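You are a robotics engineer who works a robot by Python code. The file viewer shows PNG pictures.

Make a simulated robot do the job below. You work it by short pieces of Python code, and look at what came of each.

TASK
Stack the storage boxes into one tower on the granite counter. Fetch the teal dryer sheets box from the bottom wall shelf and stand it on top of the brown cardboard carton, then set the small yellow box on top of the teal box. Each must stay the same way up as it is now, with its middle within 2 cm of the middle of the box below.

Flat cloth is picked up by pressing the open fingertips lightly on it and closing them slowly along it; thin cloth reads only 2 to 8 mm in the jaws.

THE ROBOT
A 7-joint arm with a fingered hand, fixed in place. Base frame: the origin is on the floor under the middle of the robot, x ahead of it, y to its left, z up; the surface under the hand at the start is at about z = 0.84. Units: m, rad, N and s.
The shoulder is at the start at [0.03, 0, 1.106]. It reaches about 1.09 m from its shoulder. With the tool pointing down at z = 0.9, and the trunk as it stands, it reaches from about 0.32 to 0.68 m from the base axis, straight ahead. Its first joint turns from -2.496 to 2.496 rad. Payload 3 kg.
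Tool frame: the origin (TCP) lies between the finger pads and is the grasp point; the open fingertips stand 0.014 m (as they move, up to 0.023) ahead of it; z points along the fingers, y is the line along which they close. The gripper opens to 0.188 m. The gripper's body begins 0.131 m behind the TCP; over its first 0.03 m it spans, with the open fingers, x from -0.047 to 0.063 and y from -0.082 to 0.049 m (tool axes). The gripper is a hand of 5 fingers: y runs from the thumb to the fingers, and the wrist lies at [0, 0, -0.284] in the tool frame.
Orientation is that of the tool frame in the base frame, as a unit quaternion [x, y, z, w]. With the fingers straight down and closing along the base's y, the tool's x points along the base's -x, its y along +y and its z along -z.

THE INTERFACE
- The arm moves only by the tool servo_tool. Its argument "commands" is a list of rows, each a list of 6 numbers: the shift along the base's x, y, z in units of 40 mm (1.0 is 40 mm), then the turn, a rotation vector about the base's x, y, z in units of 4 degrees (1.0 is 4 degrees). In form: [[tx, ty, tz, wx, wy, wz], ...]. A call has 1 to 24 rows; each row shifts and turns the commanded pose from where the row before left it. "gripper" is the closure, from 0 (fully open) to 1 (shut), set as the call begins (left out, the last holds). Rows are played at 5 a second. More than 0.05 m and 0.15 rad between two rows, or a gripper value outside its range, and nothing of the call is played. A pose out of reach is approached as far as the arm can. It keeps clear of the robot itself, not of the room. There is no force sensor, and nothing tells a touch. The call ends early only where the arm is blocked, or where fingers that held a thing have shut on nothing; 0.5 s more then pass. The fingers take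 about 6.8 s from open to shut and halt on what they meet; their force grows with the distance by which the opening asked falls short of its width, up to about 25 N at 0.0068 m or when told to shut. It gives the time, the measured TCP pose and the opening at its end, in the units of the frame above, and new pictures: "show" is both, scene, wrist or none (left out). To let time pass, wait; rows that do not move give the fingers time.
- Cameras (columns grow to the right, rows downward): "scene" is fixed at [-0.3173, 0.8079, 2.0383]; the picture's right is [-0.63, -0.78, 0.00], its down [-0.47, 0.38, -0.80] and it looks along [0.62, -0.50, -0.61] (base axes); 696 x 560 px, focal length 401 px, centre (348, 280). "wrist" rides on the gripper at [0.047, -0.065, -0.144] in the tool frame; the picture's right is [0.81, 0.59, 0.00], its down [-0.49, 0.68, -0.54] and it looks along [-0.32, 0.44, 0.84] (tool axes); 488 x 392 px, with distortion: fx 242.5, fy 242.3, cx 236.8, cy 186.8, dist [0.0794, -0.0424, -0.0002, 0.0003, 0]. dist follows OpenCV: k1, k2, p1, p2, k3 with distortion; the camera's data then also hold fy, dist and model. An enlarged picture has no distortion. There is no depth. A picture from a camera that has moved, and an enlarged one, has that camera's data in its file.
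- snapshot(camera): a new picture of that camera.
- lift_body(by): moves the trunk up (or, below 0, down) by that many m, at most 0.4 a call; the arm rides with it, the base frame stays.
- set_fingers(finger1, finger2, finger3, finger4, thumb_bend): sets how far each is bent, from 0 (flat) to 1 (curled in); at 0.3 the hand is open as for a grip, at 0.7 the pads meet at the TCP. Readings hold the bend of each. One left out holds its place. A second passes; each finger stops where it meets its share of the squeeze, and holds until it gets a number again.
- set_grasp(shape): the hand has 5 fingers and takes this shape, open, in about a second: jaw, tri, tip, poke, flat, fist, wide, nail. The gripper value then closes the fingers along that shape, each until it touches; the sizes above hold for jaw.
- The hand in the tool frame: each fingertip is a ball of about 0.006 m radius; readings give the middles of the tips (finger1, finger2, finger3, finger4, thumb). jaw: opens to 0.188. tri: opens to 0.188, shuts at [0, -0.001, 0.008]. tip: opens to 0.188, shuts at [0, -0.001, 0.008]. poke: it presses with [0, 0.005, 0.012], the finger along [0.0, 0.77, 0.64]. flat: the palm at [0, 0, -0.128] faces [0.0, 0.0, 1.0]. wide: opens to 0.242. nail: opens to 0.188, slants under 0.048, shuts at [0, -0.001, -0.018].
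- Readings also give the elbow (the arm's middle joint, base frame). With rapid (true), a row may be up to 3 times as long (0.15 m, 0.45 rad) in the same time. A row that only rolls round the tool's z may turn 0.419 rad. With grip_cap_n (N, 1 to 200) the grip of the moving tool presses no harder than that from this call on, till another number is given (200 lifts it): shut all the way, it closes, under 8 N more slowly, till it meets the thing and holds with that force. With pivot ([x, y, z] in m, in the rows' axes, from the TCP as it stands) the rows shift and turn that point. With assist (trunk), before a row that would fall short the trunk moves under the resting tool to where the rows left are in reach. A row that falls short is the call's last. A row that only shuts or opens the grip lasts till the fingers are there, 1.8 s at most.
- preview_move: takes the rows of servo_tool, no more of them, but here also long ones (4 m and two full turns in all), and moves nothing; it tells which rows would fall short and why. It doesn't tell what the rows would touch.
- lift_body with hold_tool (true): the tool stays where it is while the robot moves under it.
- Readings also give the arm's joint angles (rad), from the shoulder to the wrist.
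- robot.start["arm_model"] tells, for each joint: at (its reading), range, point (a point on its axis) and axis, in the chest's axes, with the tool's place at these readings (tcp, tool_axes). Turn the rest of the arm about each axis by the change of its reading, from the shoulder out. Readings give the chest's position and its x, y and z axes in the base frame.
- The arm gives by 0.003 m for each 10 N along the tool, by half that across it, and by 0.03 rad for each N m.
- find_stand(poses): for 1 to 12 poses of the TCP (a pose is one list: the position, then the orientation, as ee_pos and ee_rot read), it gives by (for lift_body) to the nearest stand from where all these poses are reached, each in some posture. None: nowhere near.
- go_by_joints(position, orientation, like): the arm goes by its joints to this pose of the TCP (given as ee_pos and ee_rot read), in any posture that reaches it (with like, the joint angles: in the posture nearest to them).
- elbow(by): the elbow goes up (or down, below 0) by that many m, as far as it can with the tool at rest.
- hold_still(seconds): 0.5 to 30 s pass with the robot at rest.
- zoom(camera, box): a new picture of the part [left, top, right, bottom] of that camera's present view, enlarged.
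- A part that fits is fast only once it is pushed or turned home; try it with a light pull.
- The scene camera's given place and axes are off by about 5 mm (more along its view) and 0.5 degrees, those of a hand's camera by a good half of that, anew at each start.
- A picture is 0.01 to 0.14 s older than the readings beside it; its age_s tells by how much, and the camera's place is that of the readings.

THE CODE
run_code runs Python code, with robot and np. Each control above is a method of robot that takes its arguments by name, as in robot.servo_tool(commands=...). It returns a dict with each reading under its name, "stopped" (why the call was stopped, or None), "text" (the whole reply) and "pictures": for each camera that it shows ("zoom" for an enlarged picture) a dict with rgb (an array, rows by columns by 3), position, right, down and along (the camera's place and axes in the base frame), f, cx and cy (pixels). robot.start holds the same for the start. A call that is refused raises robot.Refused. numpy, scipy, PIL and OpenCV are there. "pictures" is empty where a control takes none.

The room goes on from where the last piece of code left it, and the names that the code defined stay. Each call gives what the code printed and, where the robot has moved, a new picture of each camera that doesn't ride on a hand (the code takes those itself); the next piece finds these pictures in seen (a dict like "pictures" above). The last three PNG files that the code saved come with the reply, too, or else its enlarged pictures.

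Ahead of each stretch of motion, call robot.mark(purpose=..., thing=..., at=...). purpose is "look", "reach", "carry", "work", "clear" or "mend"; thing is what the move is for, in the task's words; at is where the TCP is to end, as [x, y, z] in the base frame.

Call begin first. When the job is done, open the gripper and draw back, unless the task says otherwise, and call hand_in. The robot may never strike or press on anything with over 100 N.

Request:
begin()

```text
The code runs in /workdir/runs/start0.
t: 0.0
ee_pos: [0.6178, -0.0096, 1.0391]
ee_rot: [0.0, 1.0, 0.0, 0.0]
gripper_width: 0.1878
shape: jaw
bend: [0.3, 0.3, 0.3, 0.3, 0.3]
fingertips: [[0.0949, -0.0305, 0.0085], [0.0592, 0.0806, 0.0077], [-0.059, 0.0819, 0.0075], [-0.0956, -0.0313, 0.0077], [0.0, -0.0994, 0.0083]]
joint angles: [-0.073, 0.349, 0.063, 0.157, -0.063, 0.489, -1.599]
elbow: [0.4231, -0.0054, 1.4229]
trunk travel left (down, up): [-0.215, 0.275]
chest position: [-0.0004, 0.0008, 1.1909]
chest axes: [[1.0, 0.0, 0.0], [0.0, 1.0, 0.0], [0.0, 0.0, 1.0]]
at 0 s; pictures: scene
```

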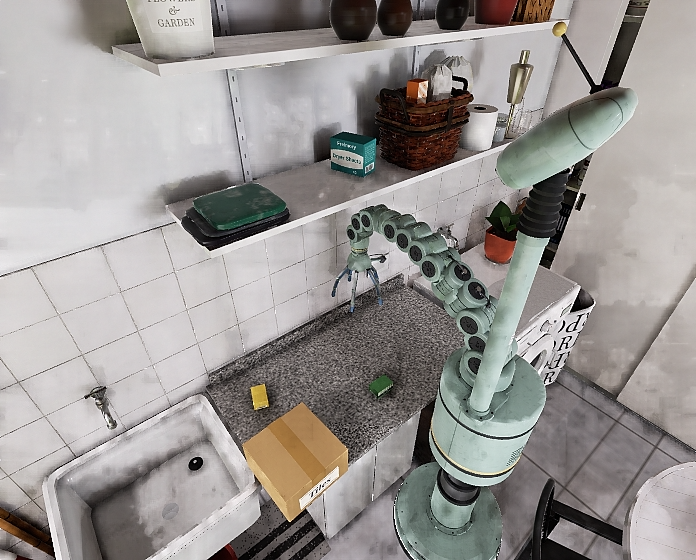

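```python
from PIL import Image
import json
s=robot.start
print(s.keys())
for k,v in s.items():
    if k not in('pictures','text'): print(k,v)
p=s['pictures']['scene']
print({k:v for k,v in p.items() if k!='rgb'})
w=robot.snapshot(camera='wrist')
print({k:v for k,v in w['pictures']['wrist'].items() if k!='rgb'})
Image.fromarray(w['pictures']['wrist']['rgb']).resize((976,784)).save('w.png')
z1=robot.zoom(camera='scene',box=[300,110,410,200])
z2=robot.zoom(camera='scene',box=[220,370,400,530])
for n,z in (('z1',z1),('z2',z2)):
    print({k:(v if k!='rgb' else v.shape) for k,v in z['pictures']['zoom'].items()})
    Image.fromarray(z['pictures']['zoom']['rgb']).save(n+'.png')
```

```text
dict_keys(['stopped', 'text', 't', 'ee_pos', 'ee_rot', 'gripper_width', 'shape', 'bend', 'fingertips', 'joint angles', 'elbow', 'trunk travel left (down, up)', 'chest position', 'chest axes', 'pictures', 'arm_model'])
stopped None
t 0.0
ee_pos [0.6178, -0.0096, 1.0391]
ee_rot [0.0, 1.0, 0.0, 0.0]
gripper_width 0.1878
shape jaw
bend [0.3, 0.3, 0.3, 0.3, 0.3]
fingertips [[0.0949, -0.0305, 0.0085], [0.0592, 0.0806, 0.0077], [-0.059, 0.0819, 0.0075], [-0.0956, -0.0313, 0.0077], [0.0, -0.0994, 0.0083]]
joint angles [-0.073, 0.349, 0.063, 0.157, -0.063, 0.489, -1.599]
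elbow [0.4231, -0.0054, 1.4229]
trunk travel left (down, up) [-0.215, 0.275]
chest position [-0.0004, 0.0008, 1.1909]
chest axes [[1.0, 0.0, 0.0], [0.0, 1.0, 0.0], [0.0, 0.0, 1.0]]
arm_model {'at': [-0.074, 0.34854, 0.06283, 0.15725, -0.06353, 0.48817, -1.59837], 'range': [[-2.46091, 2.46091], [-0.41888, 0.64577], [-0.62832, 0.62832], [-0.29671, 0.64577], [-2.86234, 2.86234], [-0.68068, 0.68068], [-3.00197, 3.00197]], 'point': [[0.03, 0.0, -0.085], [0.0894, 0.0044, 0.1034], [0.1942, 0.0084, 0.1642], [0.4229, -0.0039, 0.2313], [0.4832, -0.0056, 0.2249], [0.6177, -0.0094, 0.1313], [0.6177, -0.0094, 0.0713]], 'axis': [[0.0, 0.0, -1.0], [-0.2219, 2.9918, 0.0], [1.0001, 0.0742, -1.7304], [0.1395, 3.9896, 0.2517], [0.9939, -0.028, -0.107], [0.0845, 2.9988, -0.0004], [-0.0007, -0.0001, -1.0]], 'slides': [False, False, False, False, False, False, False], 'tcp': [0.6176, -0.0094, -0.1526], 'tool_axes': [[-1.0, 0.0006, 0.0007], [0.0006, 1.0, -0.0001], [-0.0007, -0.0001, -1.0]]}
{'position': array([-0.3173,  0.8079,  2.0383]), 'right': array([-0.6315, -0.7754,  0.    ]), 'down': array([-0.47  ,  0.3828, -0.7954]), 'along': array([ 0.6167, -0.5022, -0.6061]), 'f': 401.4, 'cx': 348.0, 'cy': 280.0, 'age_s': 0.113}
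{'position': array([ 0.5693, -0.075 ,  1.183 ]), 'right': array([-8.088e-01,  5.882e-01, -1.000e-04]), 'down': array([0.4927, 0.6776, 0.546 ]), 'along': array([ 0.3212,  0.4415, -0.8378]), 'f': 242.5, 'cx': 236.8, 'cy': 186.8, 'fy': 242.3, 'dist': array([ 0.0794, -0.0424, -0.0002,  0.0003,  0.    ]), 'model': 'radial', 'age_s': 0.046}
{'position': array([-0.3173,  0.8079,  2.0383]), 'right': array([-0.6315, -0.7754,  0.    ]), 'down': array([-0.47  ,  0.3828, -0.7954]), 'along': array([ 0.6167, -0.5022, -0.6061]), 'f': 2497.9, 'cx': 304.4, 'cy': 1057.8, 'age_s': 0.113, 'rgb': (560, 696, 3)}
{'position': array([-0.3173,  0.8079,  2.0383]), 'right': array([-0.6315, -0.7754,  0.    ]), 'down': array([-0.47  ,  0.3828, -0.7954]), 'along': array([ 0.6167, -0.5022, -0.6061]), 'f': 1405.0, 'cx': 481.0, 'cy': -315.0, 'age_s': 0.113, 'rgb': (560, 696, 3)}
at 0 s; pictures: w.png, z1.png, z2.png
```

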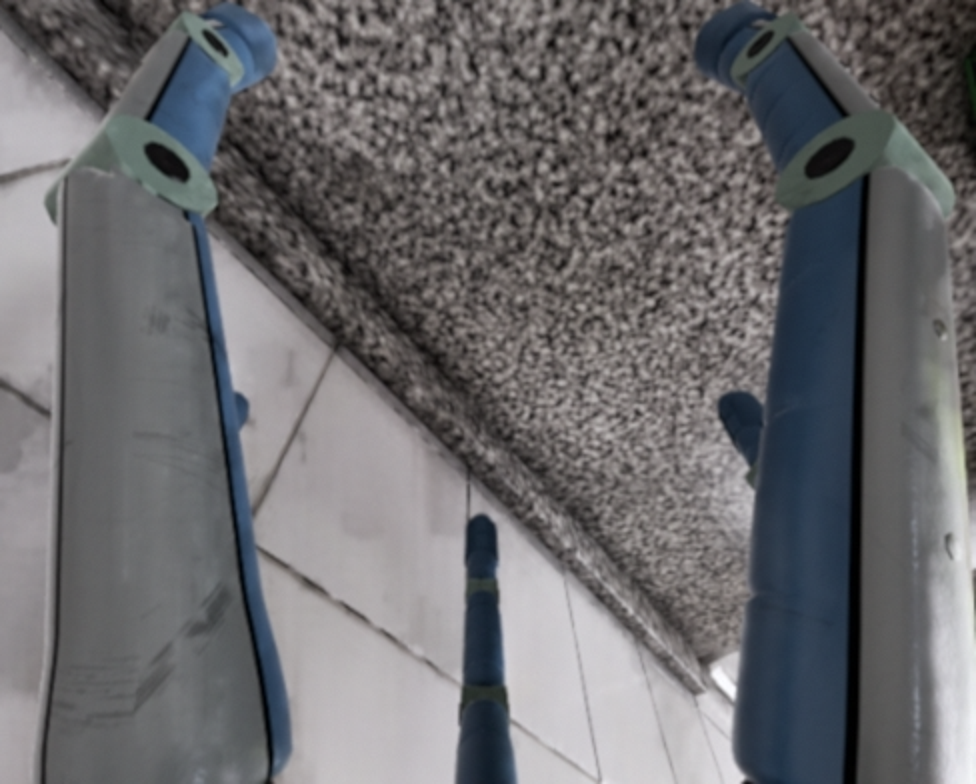

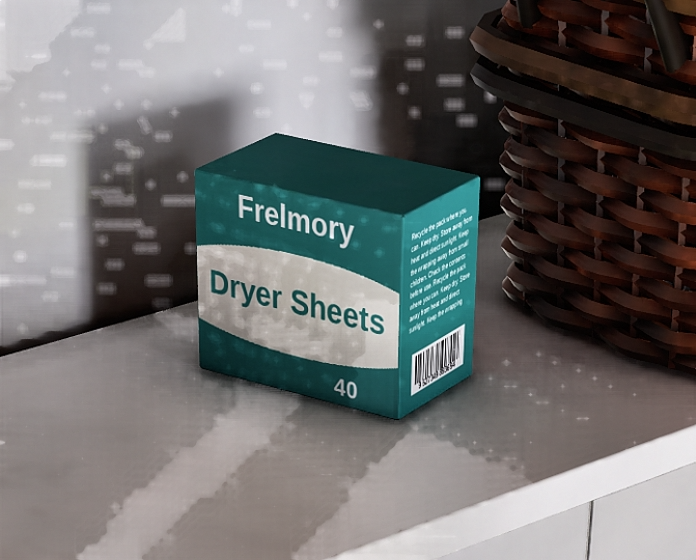

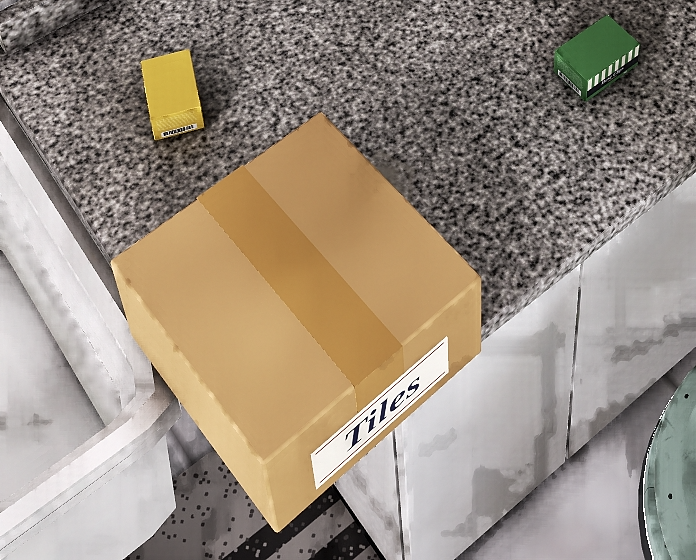

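```python
Z={}
def zoom(name,box,cam='scene',scale=2):
    z=robot.zoom(camera=cam,box=box)['pictures']['zoom']
    Z[name]=z
    im=Image.fromarray(z['rgb']); 
    im.resize((im.width*scale,im.height*scale),Image.BICUBIC).save(name+'.png')
    return z
zoom('yel',[235,375,285,415])
zoom('car',[225,395,375,525])
zoom('teal',[320,125,386,183])
```

```text
at 0 s; pictures: yel.png, car.png, teal.png
```

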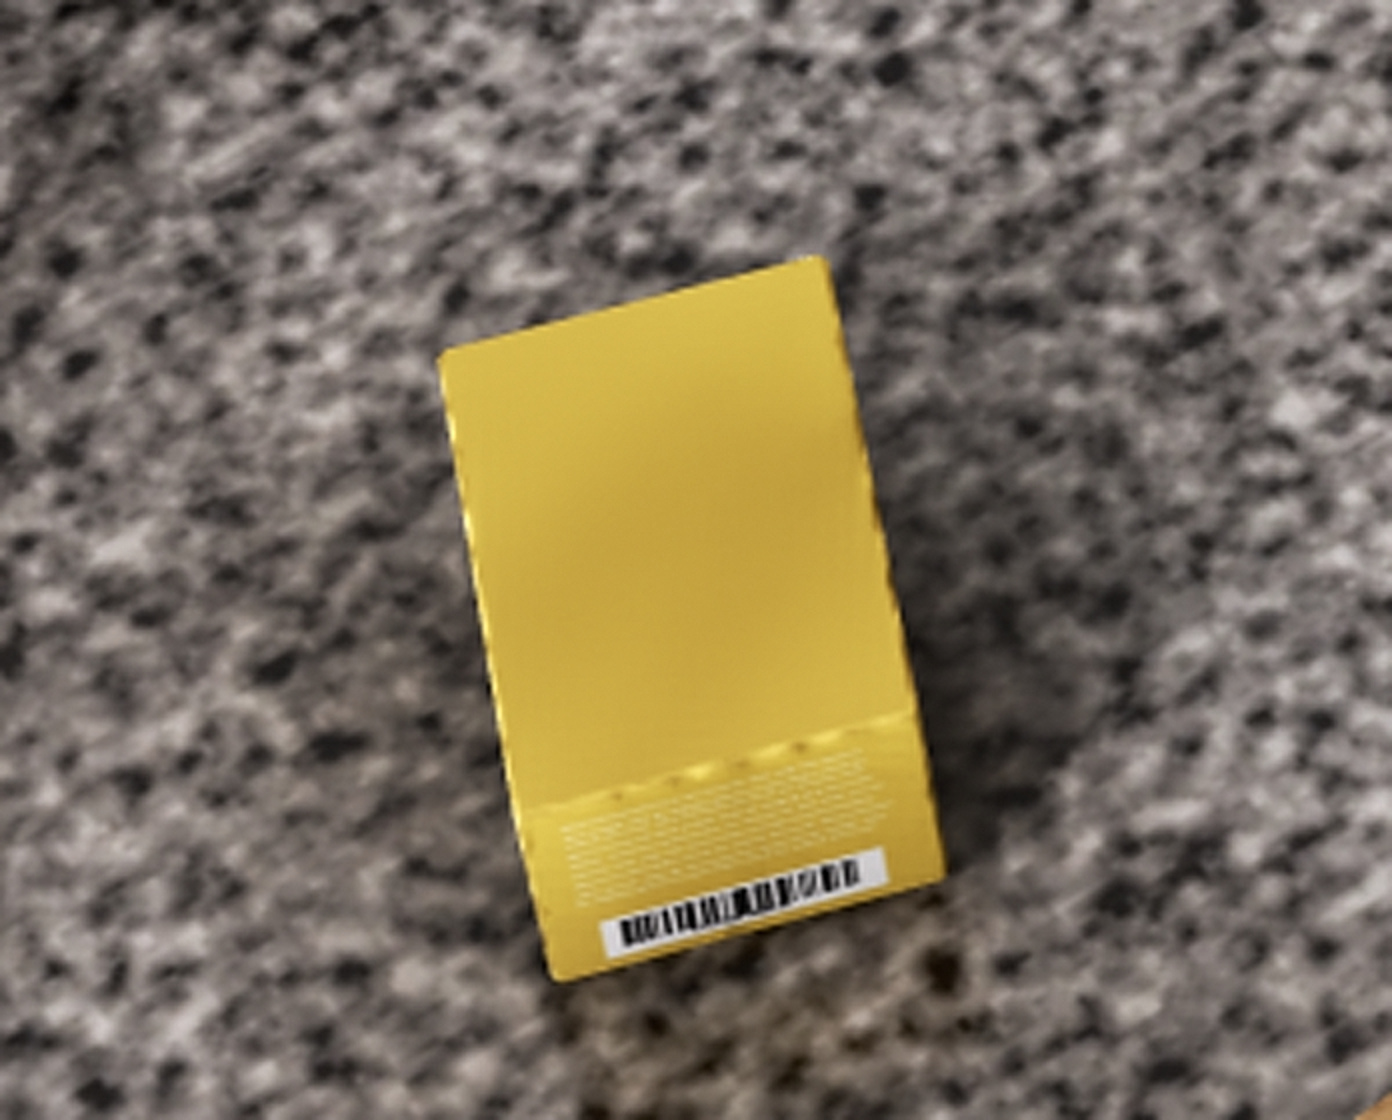

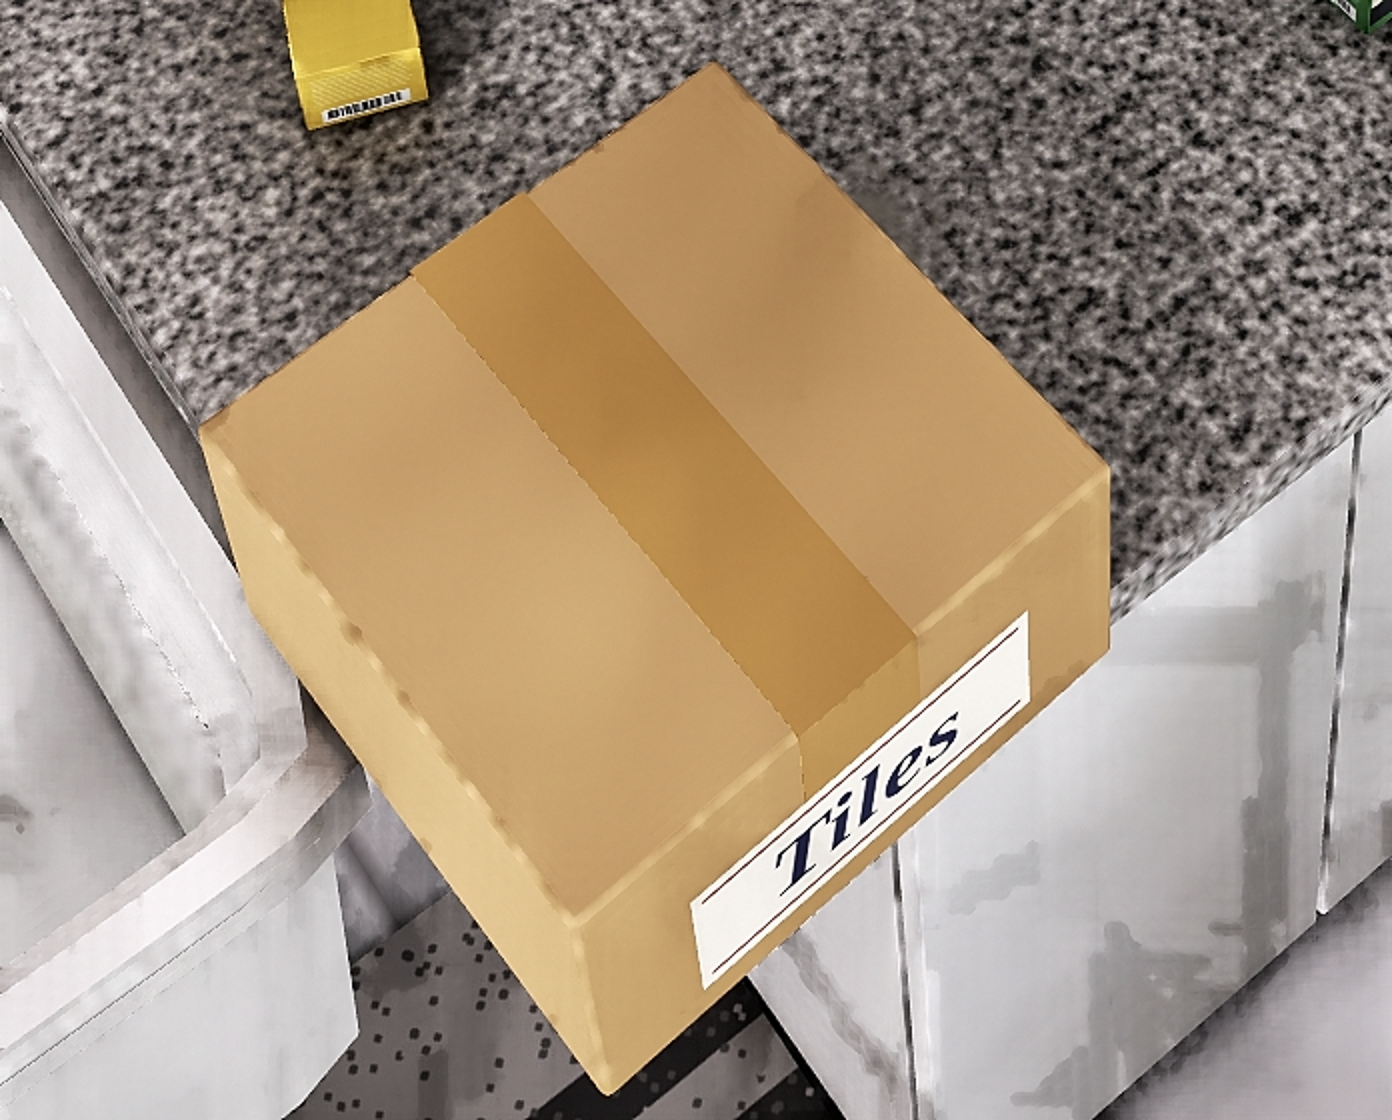

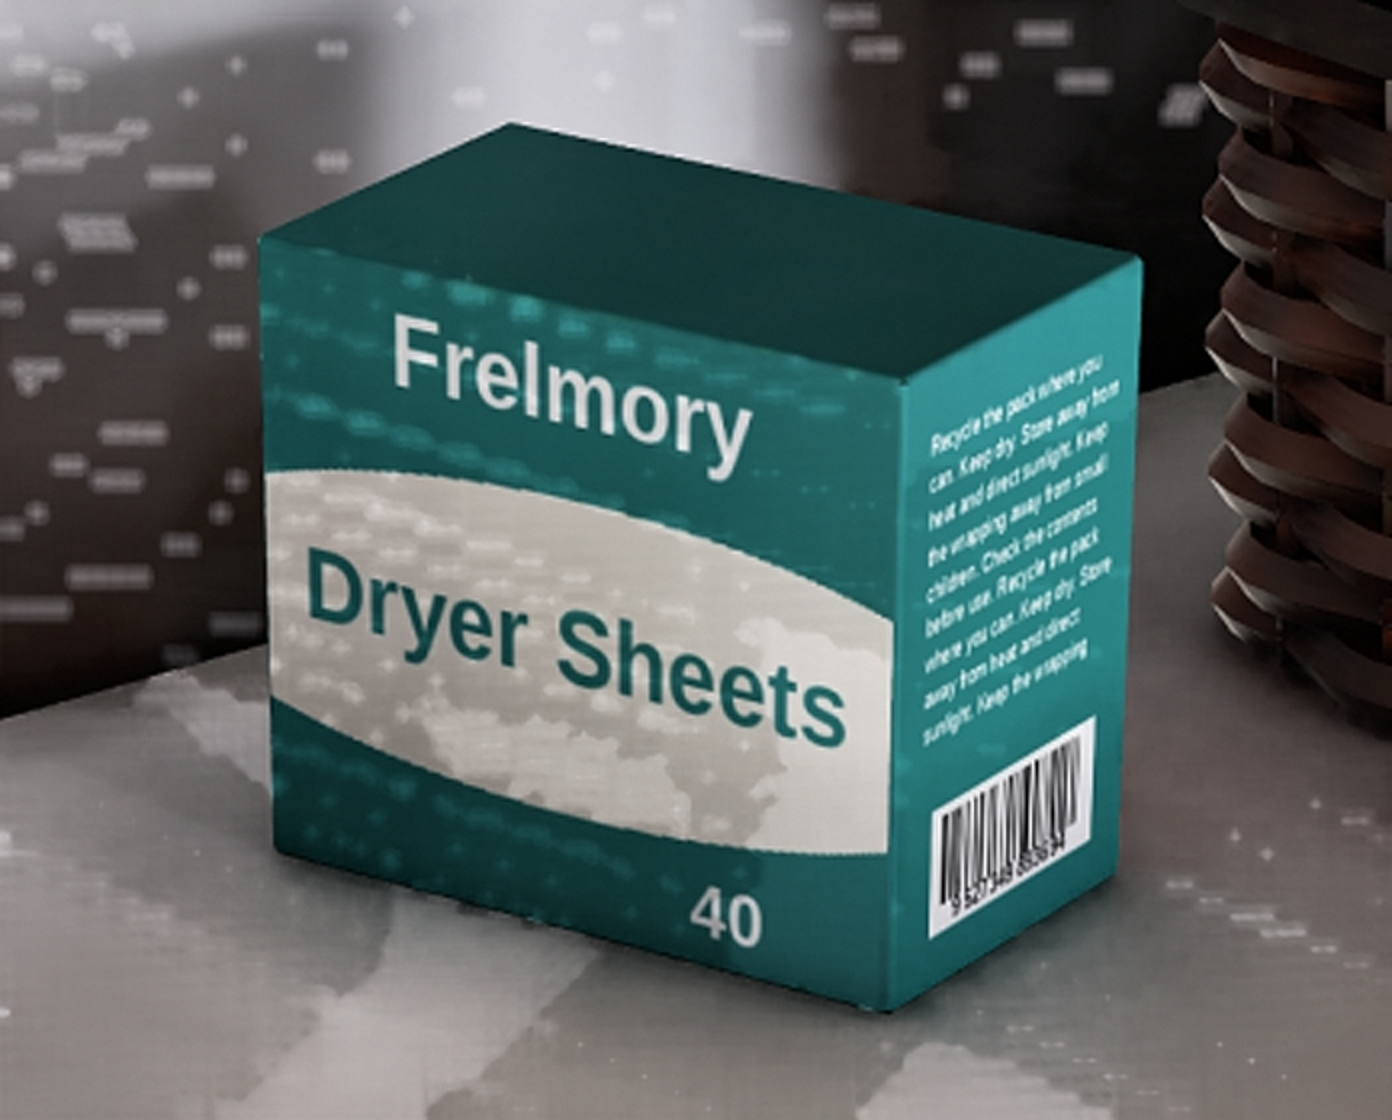

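```python
from scipy.optimize import least_squares
from scipy.spatial.transform import Rotation as R
np.set_printoptions(precision=4,suppress=True)
def ray(c,u,v,s=1):
    u=(u+0.5)/s-0.5; v=(v+0.5)/s-0.5
    if 'dist' in c and c.get('dist') is not None:
        import cv2
        K=np.array([[c['f'],0,c['cx']],[0,c['fy'],c['cy']],[0,0,1]])
        a,b=cv2.undistortPoints(np.array([[[u,v]]],float),K,np.array(c['dist']))[0,0]
    else:
        a=(u-c['cx'])/c['f']; b=(v-c['cy'])/c['f']
    d=np.array(c['along'])+a*np.array(c['right'])+b*np.array(c['down'])
    return np.array(c['position']),d/np.linalg.norm(d)
def hit(c,u,v,val,s=1,ax=2):
    o,d=ray(c,u,v,s); return o+d*(val-o[ax])/d[ax]
def proj(c,P,s=1):
    q=np.array(P)-np.array(c['position'])
    a=q@c['right']/(q@c['along']); b=q@c['down']/(q@c['along'])
    if c.get('dist') is not None:
        k1,k2,p1,p2,k3=c['dist']; r2=a*a+b*b; f=1+k1*r2+k2*r2*r2
        a,b=a*f+2*p1*a*b+p2*(r2+2*a*a), b*f+p1*(r2+2*b*b)+2*p2*a*b
    u=a*c['f']+c['cx']; v=b*c.get('fy',c['f'])+c['cy']
    return np.array([(u+0.5)*s-0.5,(v+0.5)*s-0.5]).T
def corner(p,z0,sg):
    x,y,th,L,W,H=p
    c,s_=np.cos(th),np.sin(th)
    return np.array([x+sg[0]*L/2*c-sg[1]*W/2*s_, y+sg[0]*L/2*s_+sg[1]*W/2*c, z0+sg[2]*H])
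def fit(c,obs,z0,p0,s=2):
    r=least_squares(lambda p:np.concatenate([proj(c,corner(p,z0,sg),s)-uv for sg,uv in obs]),p0)
    return r.x,np.abs(r.fun).max()
car_obs=[((1,1,1),(199,428)),((1,-1,1),(715,60)),((-1,-1,1),(1111,466)),((-1,1,1),(574,926)),((-1,1,0),(609,1098)),((-1,-1,0),(1110,650)),((1,1,0),(251,610))]
print('carton',fit(Z['car'],car_obs,0.84,[0.35,0.45,0,.25,.2,.1]))
yel_obs=[((1,1,1),(438,355)),((1,-1,1),(826,253)),((-1,-1,1),(918,714)),((-1,1,1),(521,816)),((-1,1,0),(555,984)),((-1,-1,0),(947,877))]
print('yellow',fit(Z['yel'],yel_obs,0.84,[0.55,0.45,-.5,.07,.04,.03]))
teal_obs=[((1,1,1),(258,237)),((1,-1,1),(511,121)),((-1,-1,1),(1144,256)),((-1,1,1),(903,382)),((-1,1,0),(888,1015)),((-1,-1,0),(1116,874)),((1,1,0),(275,850))]
for z0 in (1.3,1.35,1.4,1.45,1.5):
    print('teal',z0,fit(Z['teal'],teal_obs,z0,[0.7,0,0,.12,.07,.1]))
zoom('back',[190,260,430,450]);zoom('shl',[150,150,330,295]);zoom('sh',[100,0,560,280])
```

```text
carton (array([0.2646, 0.5307, 0.0555, 0.2158, 0.2161, 0.119 ]), np.float64(0.9738032899813334))
yellow (array([ 0.5551,  0.4968, -0.3642,  0.0731,  0.0489,  0.0336]), np.float64(3.1031350114994893))
teal 1.3 (array([ 1.0895, -0.3678,  0.2901,  0.1794,  0.1043,  0.1498]), np.float64(1.0267898306060488))
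teal 1.35 (array([ 0.9943, -0.2882,  0.2901,  0.1672,  0.0972,  0.1396]), np.float64(1.026789822356477))
teal 1.4 (array([ 0.899 , -0.2086,  0.2901,  0.1551,  0.0902,  0.1295]), np.float64(1.0267898434997278))
teal 1.45 (array([ 0.8037, -0.1289,  0.2901,  0.1429,  0.0831,  0.1193]), np.float64(1.0267898437382428))
teal 1.5 (array([ 0.7084, -0.0493,  0.2901,  0.1308,  0.0761,  0.1092]), np.float64(1.0267898319179949))
at 0 s; pictures: back.png, shl.png, sh.png
```

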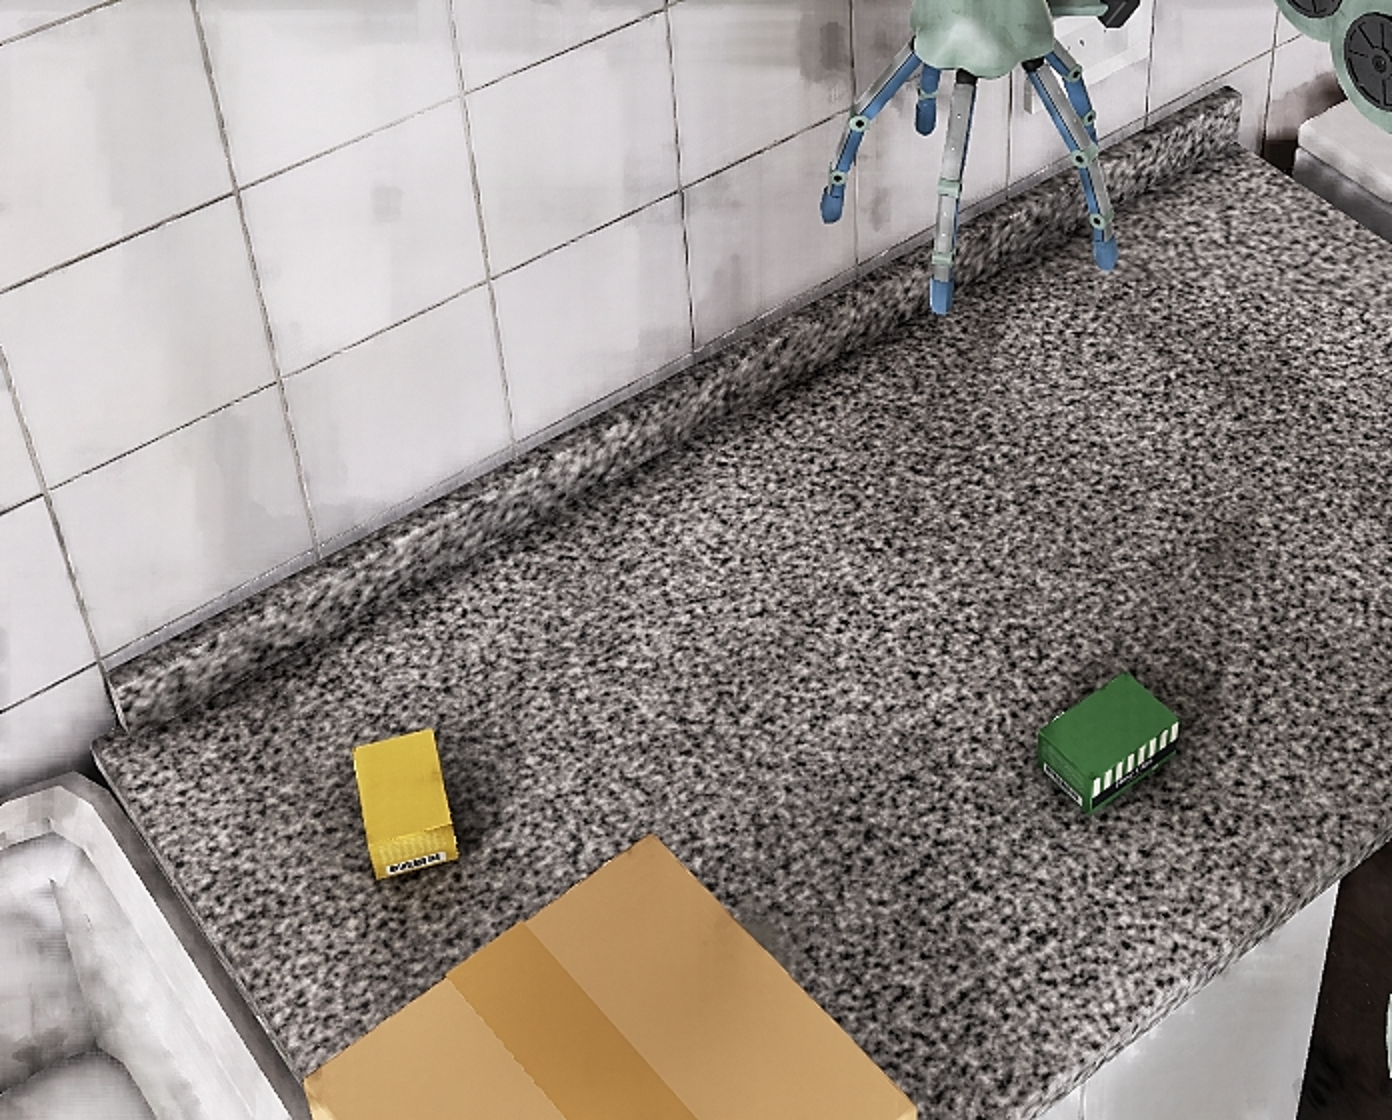

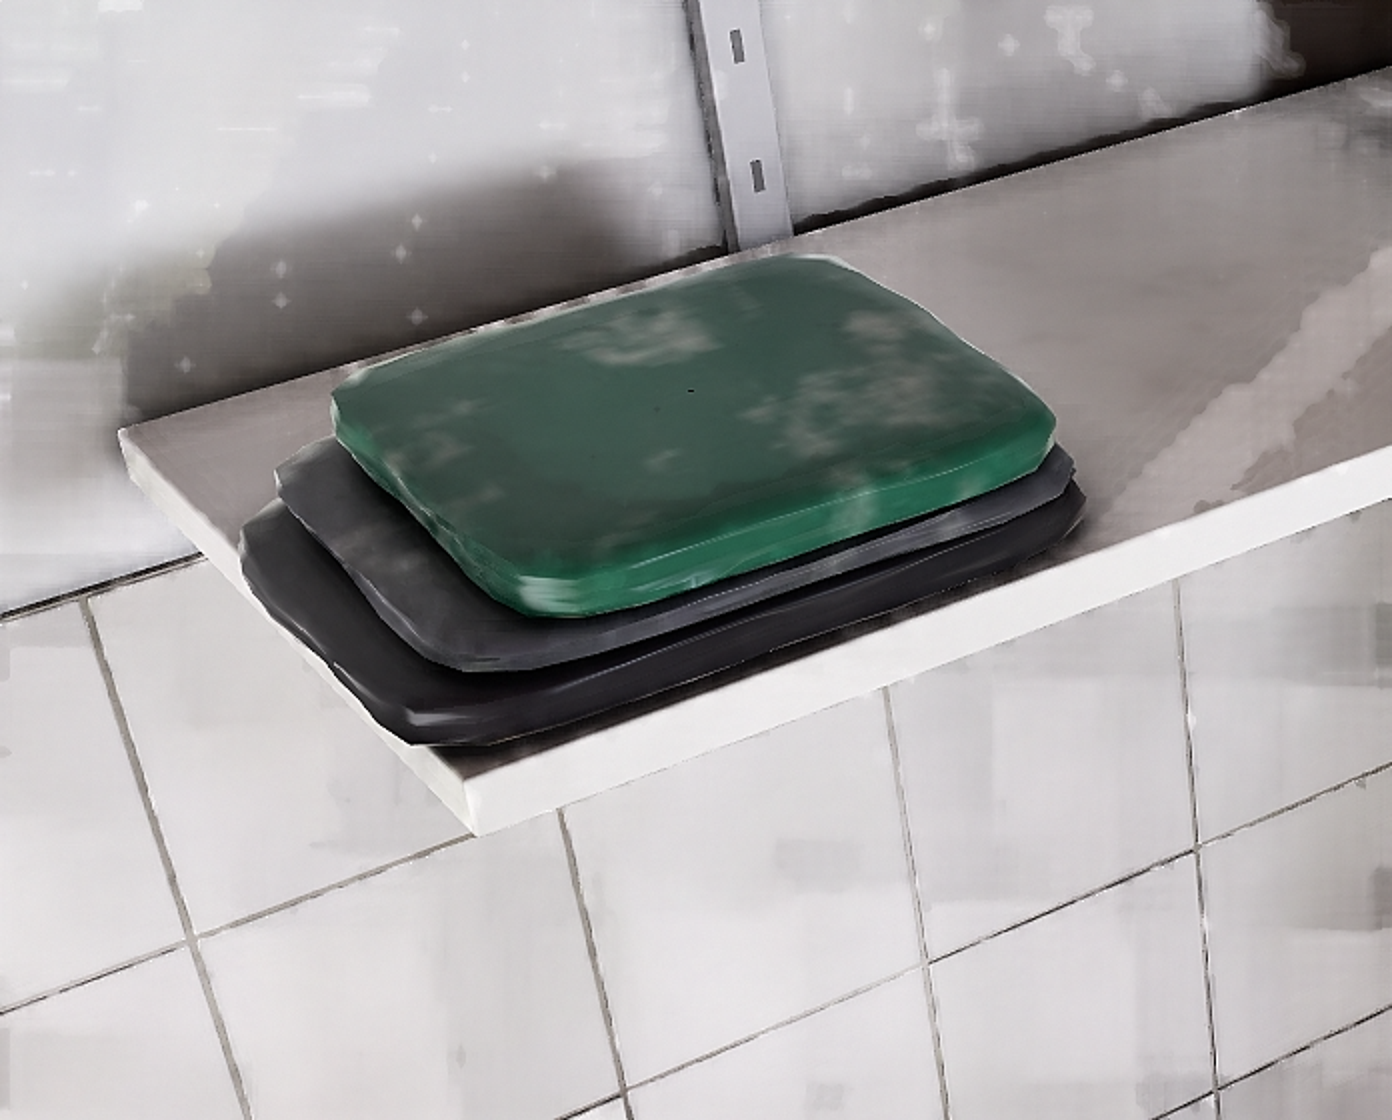

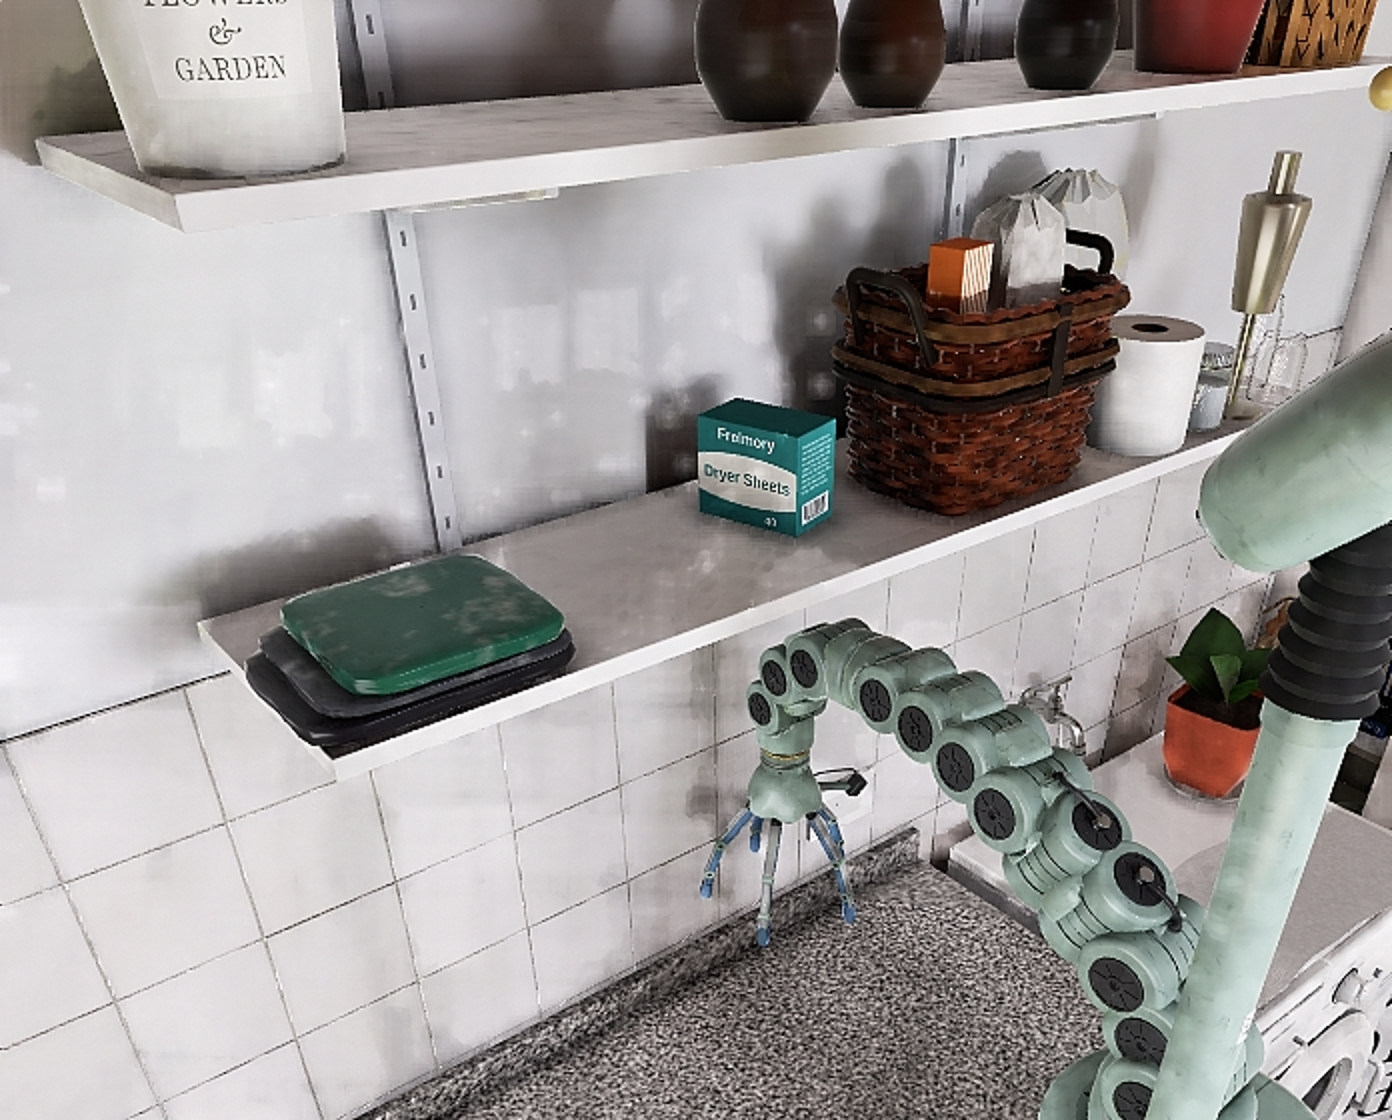

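```python
b=Z['back']
for uv in [(128,730),(1238,145),(92,746),(305,1075),(1030,1105),(1390,828)]:
    print(uv,hit(b,*uv,0.84,2))
def tool2base(st,p): return np.array(st['ee_pos'])+R.from_quat(st['ee_rot']).apply(p)
for t in s['fingertips']:
    print(proj(b,tool2base(s,t),2))
for z in (1.46,1.48,1.5,1.52):
    print(z,[hit(Z['shl'],*uv,z,2) for uv in [(118,431),(1390,66),(467,781),(1390,448)]])
zoom('w1',[0,0,488,392],cam='wrist')
zoom('hand',[320,230,400,320])
print({k:v for k,v in Z['w1'].items() if k!='rgb'})
```

```text
(128, 730) [0.7277 0.6013 0.84  ]
(1238, 145) [ 0.7107 -0.377   0.84  ]
(92, 746) [0.7303 0.6241 0.84  ]
(305, 1075) [0.4438 0.6246 0.84  ]
(1030, 1105) [0.1773 0.3253 0.84  ]
(1390, 828) [0.1736 0.0371 0.84  ]
[1107.021   248.3251]
[944.864  289.5499]
[832.9974 201.3977]
[927.0264 113.7181]
[1087.0993  140.8728]
1.46 [array([0.9319, 0.531 , 1.46  ]), array([ 0.9296, -0.1149,  1.46  ]), array([0.5967, 0.5299, 1.46  ]), array([0.5936, 0.1392, 1.46  ])]
1.48 [array([0.8887, 0.5406, 1.48  ]), array([ 0.8864, -0.0829,  1.48  ]), array([0.5651, 0.5395, 1.48  ]), array([0.5621, 0.1623, 1.48  ])]
1.5 [array([0.8455, 0.5501, 1.5   ]), array([ 0.8433, -0.051 ,  1.5   ]), array([0.5335, 0.5491, 1.5   ]), array([0.5306, 0.1854, 1.5   ])]
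1.52 [array([0.8023, 0.5597, 1.52  ]), array([ 0.8002, -0.0191,  1.52  ]), array([0.5019, 0.5587, 1.52  ]), array([0.4991, 0.2086, 1.52  ])]
{'position': array([ 0.5693, -0.075 ,  1.183 ]), 'right': array([-0.8088,  0.5882, -0.0001]), 'down': array([0.4927, 0.6776, 0.546 ]), 'along': array([ 0.3212,  0.4415, -0.8378]), 'f': 245.4, 'cx': 235.9, 'cy': 185.5, 'age_s': 0.046}
at 0 s; pictures: w1.png, hand.png
```

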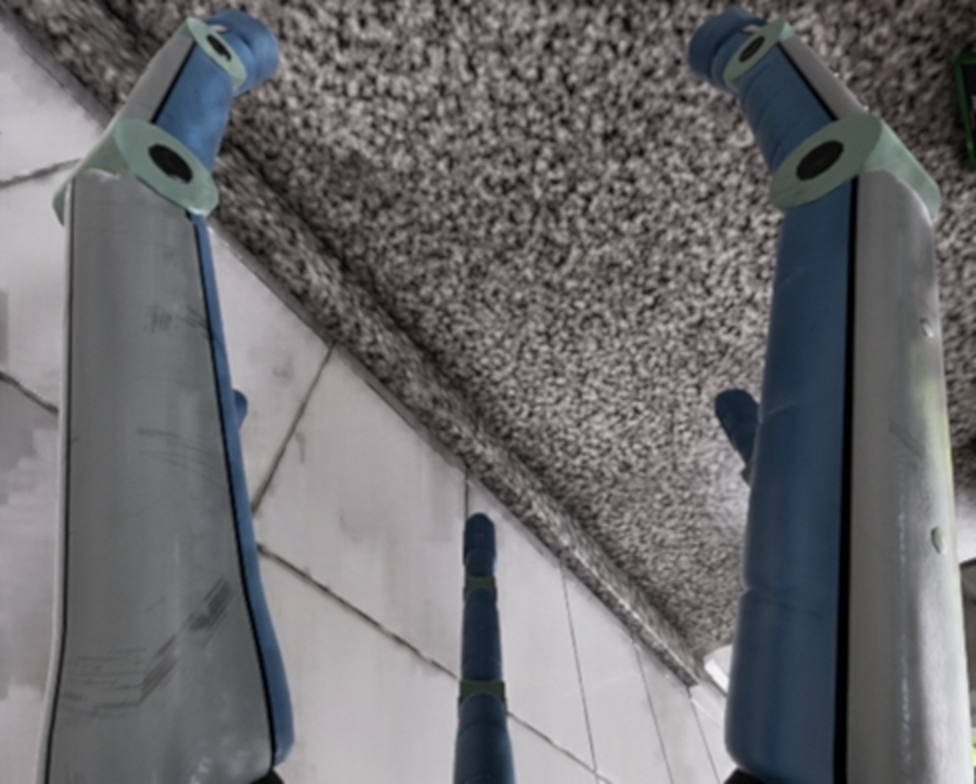

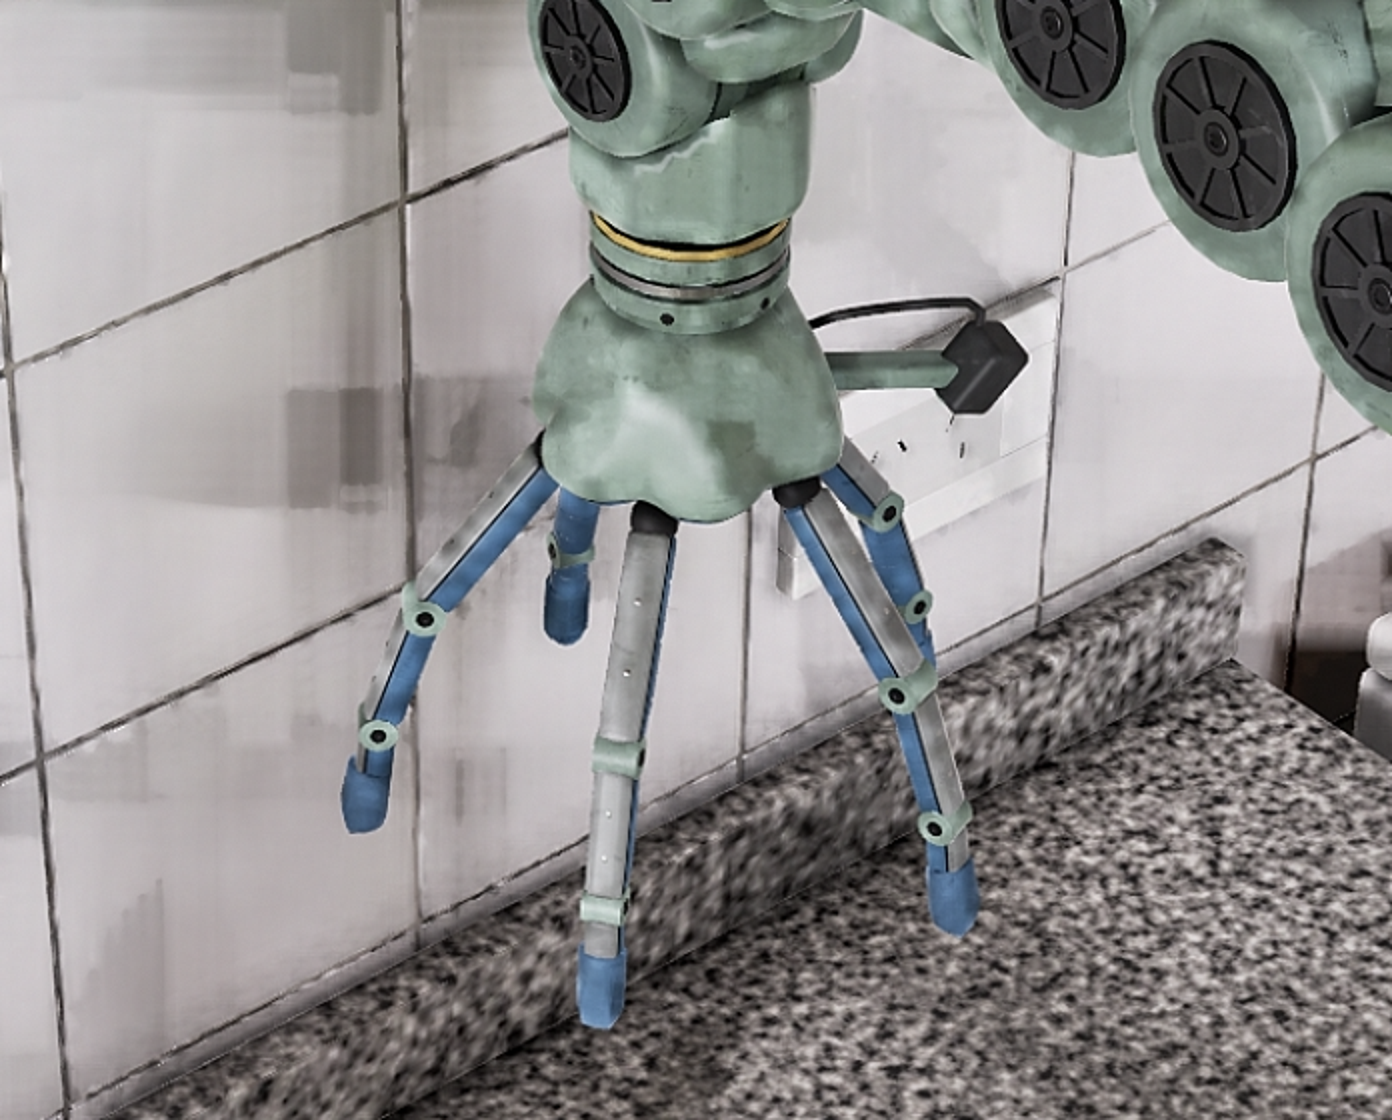

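```python
def tri(rays):
    A=np.zeros((3,3));bb=np.zeros(3)
    for o,d in rays:
        M=np.eye(3)-np.outer(d,d);A+=M;bb+=M@o
    P=np.linalg.solve(A,bb)
    return P,[round(float(np.linalg.norm(np.cross(P-o,d))),4) for o,d in rays]
W=[(333,345),(466,478),(563,563),(633,628),(690,688)]
S=[(857,268),(693,352),(514,444),(320,556),(103,668)]
for a,c in zip(W,S): print(tri([ray(Z['w1'],*a,2),ray(b,*c,2)]))
print(tri([ray(Z['w1'],594,772,2),ray(b,490,280,2)]))
for x in (0.73,0.75):
    p1=hit(Z['shl'],118,431,x,2,0); p2=hit(Z['sh'],36,140,x,2,0)
    print(p1,hit(Z['shl'],467,781,p1[2],2),p2,hit(Z['sh'],176,196,p2[2],2))
    f1=hit(Z['shl'],467,781,p1[2],2);f2=hit(Z['sh'],176,196,p2[2],2)
    print(' under',hit(Z['shl'],478,835,f1[0],2,0),hit(Z['sh'],185,233,f2[0],2,0))
    print(' teal',fit(Z['teal'],teal_obs,p1[2],[0.7,0,0,.12,.07,.1]))
zoom('tl',[0,220,260,430]);zoom('rob',[330,60,696,520]); zoom('br',[200,20,340,130])
```

```text
(array([0.7432, 0.0042, 0.8916]), [0.0019, 0.0019])
(array([0.7415, 0.1551, 0.8962]), [0.0023, 0.0023])
(array([0.7393, 0.303 , 0.8943]), [0.0016, 0.0016])
(array([0.7375, 0.4528, 0.8885]), [0.0008, 0.0008])
(array([0.7357, 0.6026, 0.8939]), [0.0003, 0.0003])
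(array([0.7405, 0.3042, 1.0498]), [0.0038, 0.0038])
[0.73   0.5757 1.5535] [0.449  0.5748 1.5535] [0.73   0.5847 1.92  ] [0.4535 0.5831 1.92  ]
 under [0.449  0.5755 1.5352] [0.4535 0.5833 1.9018]
 teal (array([0.6066, 0.0358, 0.2901, 0.1178, 0.0685, 0.0984]), np.float64(1.026789858414304))
[0.75   0.5713 1.5442] [0.4636 0.5703 1.5442] [0.75   0.5805 1.9177] [0.4682 0.5788 1.9177]
 under [0.4636 0.571  1.5256] [0.4682 0.579  1.8992]
 teal (array([0.6242, 0.0211, 0.2901, 0.12  , 0.0698, 0.1002]), np.float64(1.0267898240947488))
at 0 s; pictures: tl.png, rob.png, br.png
```

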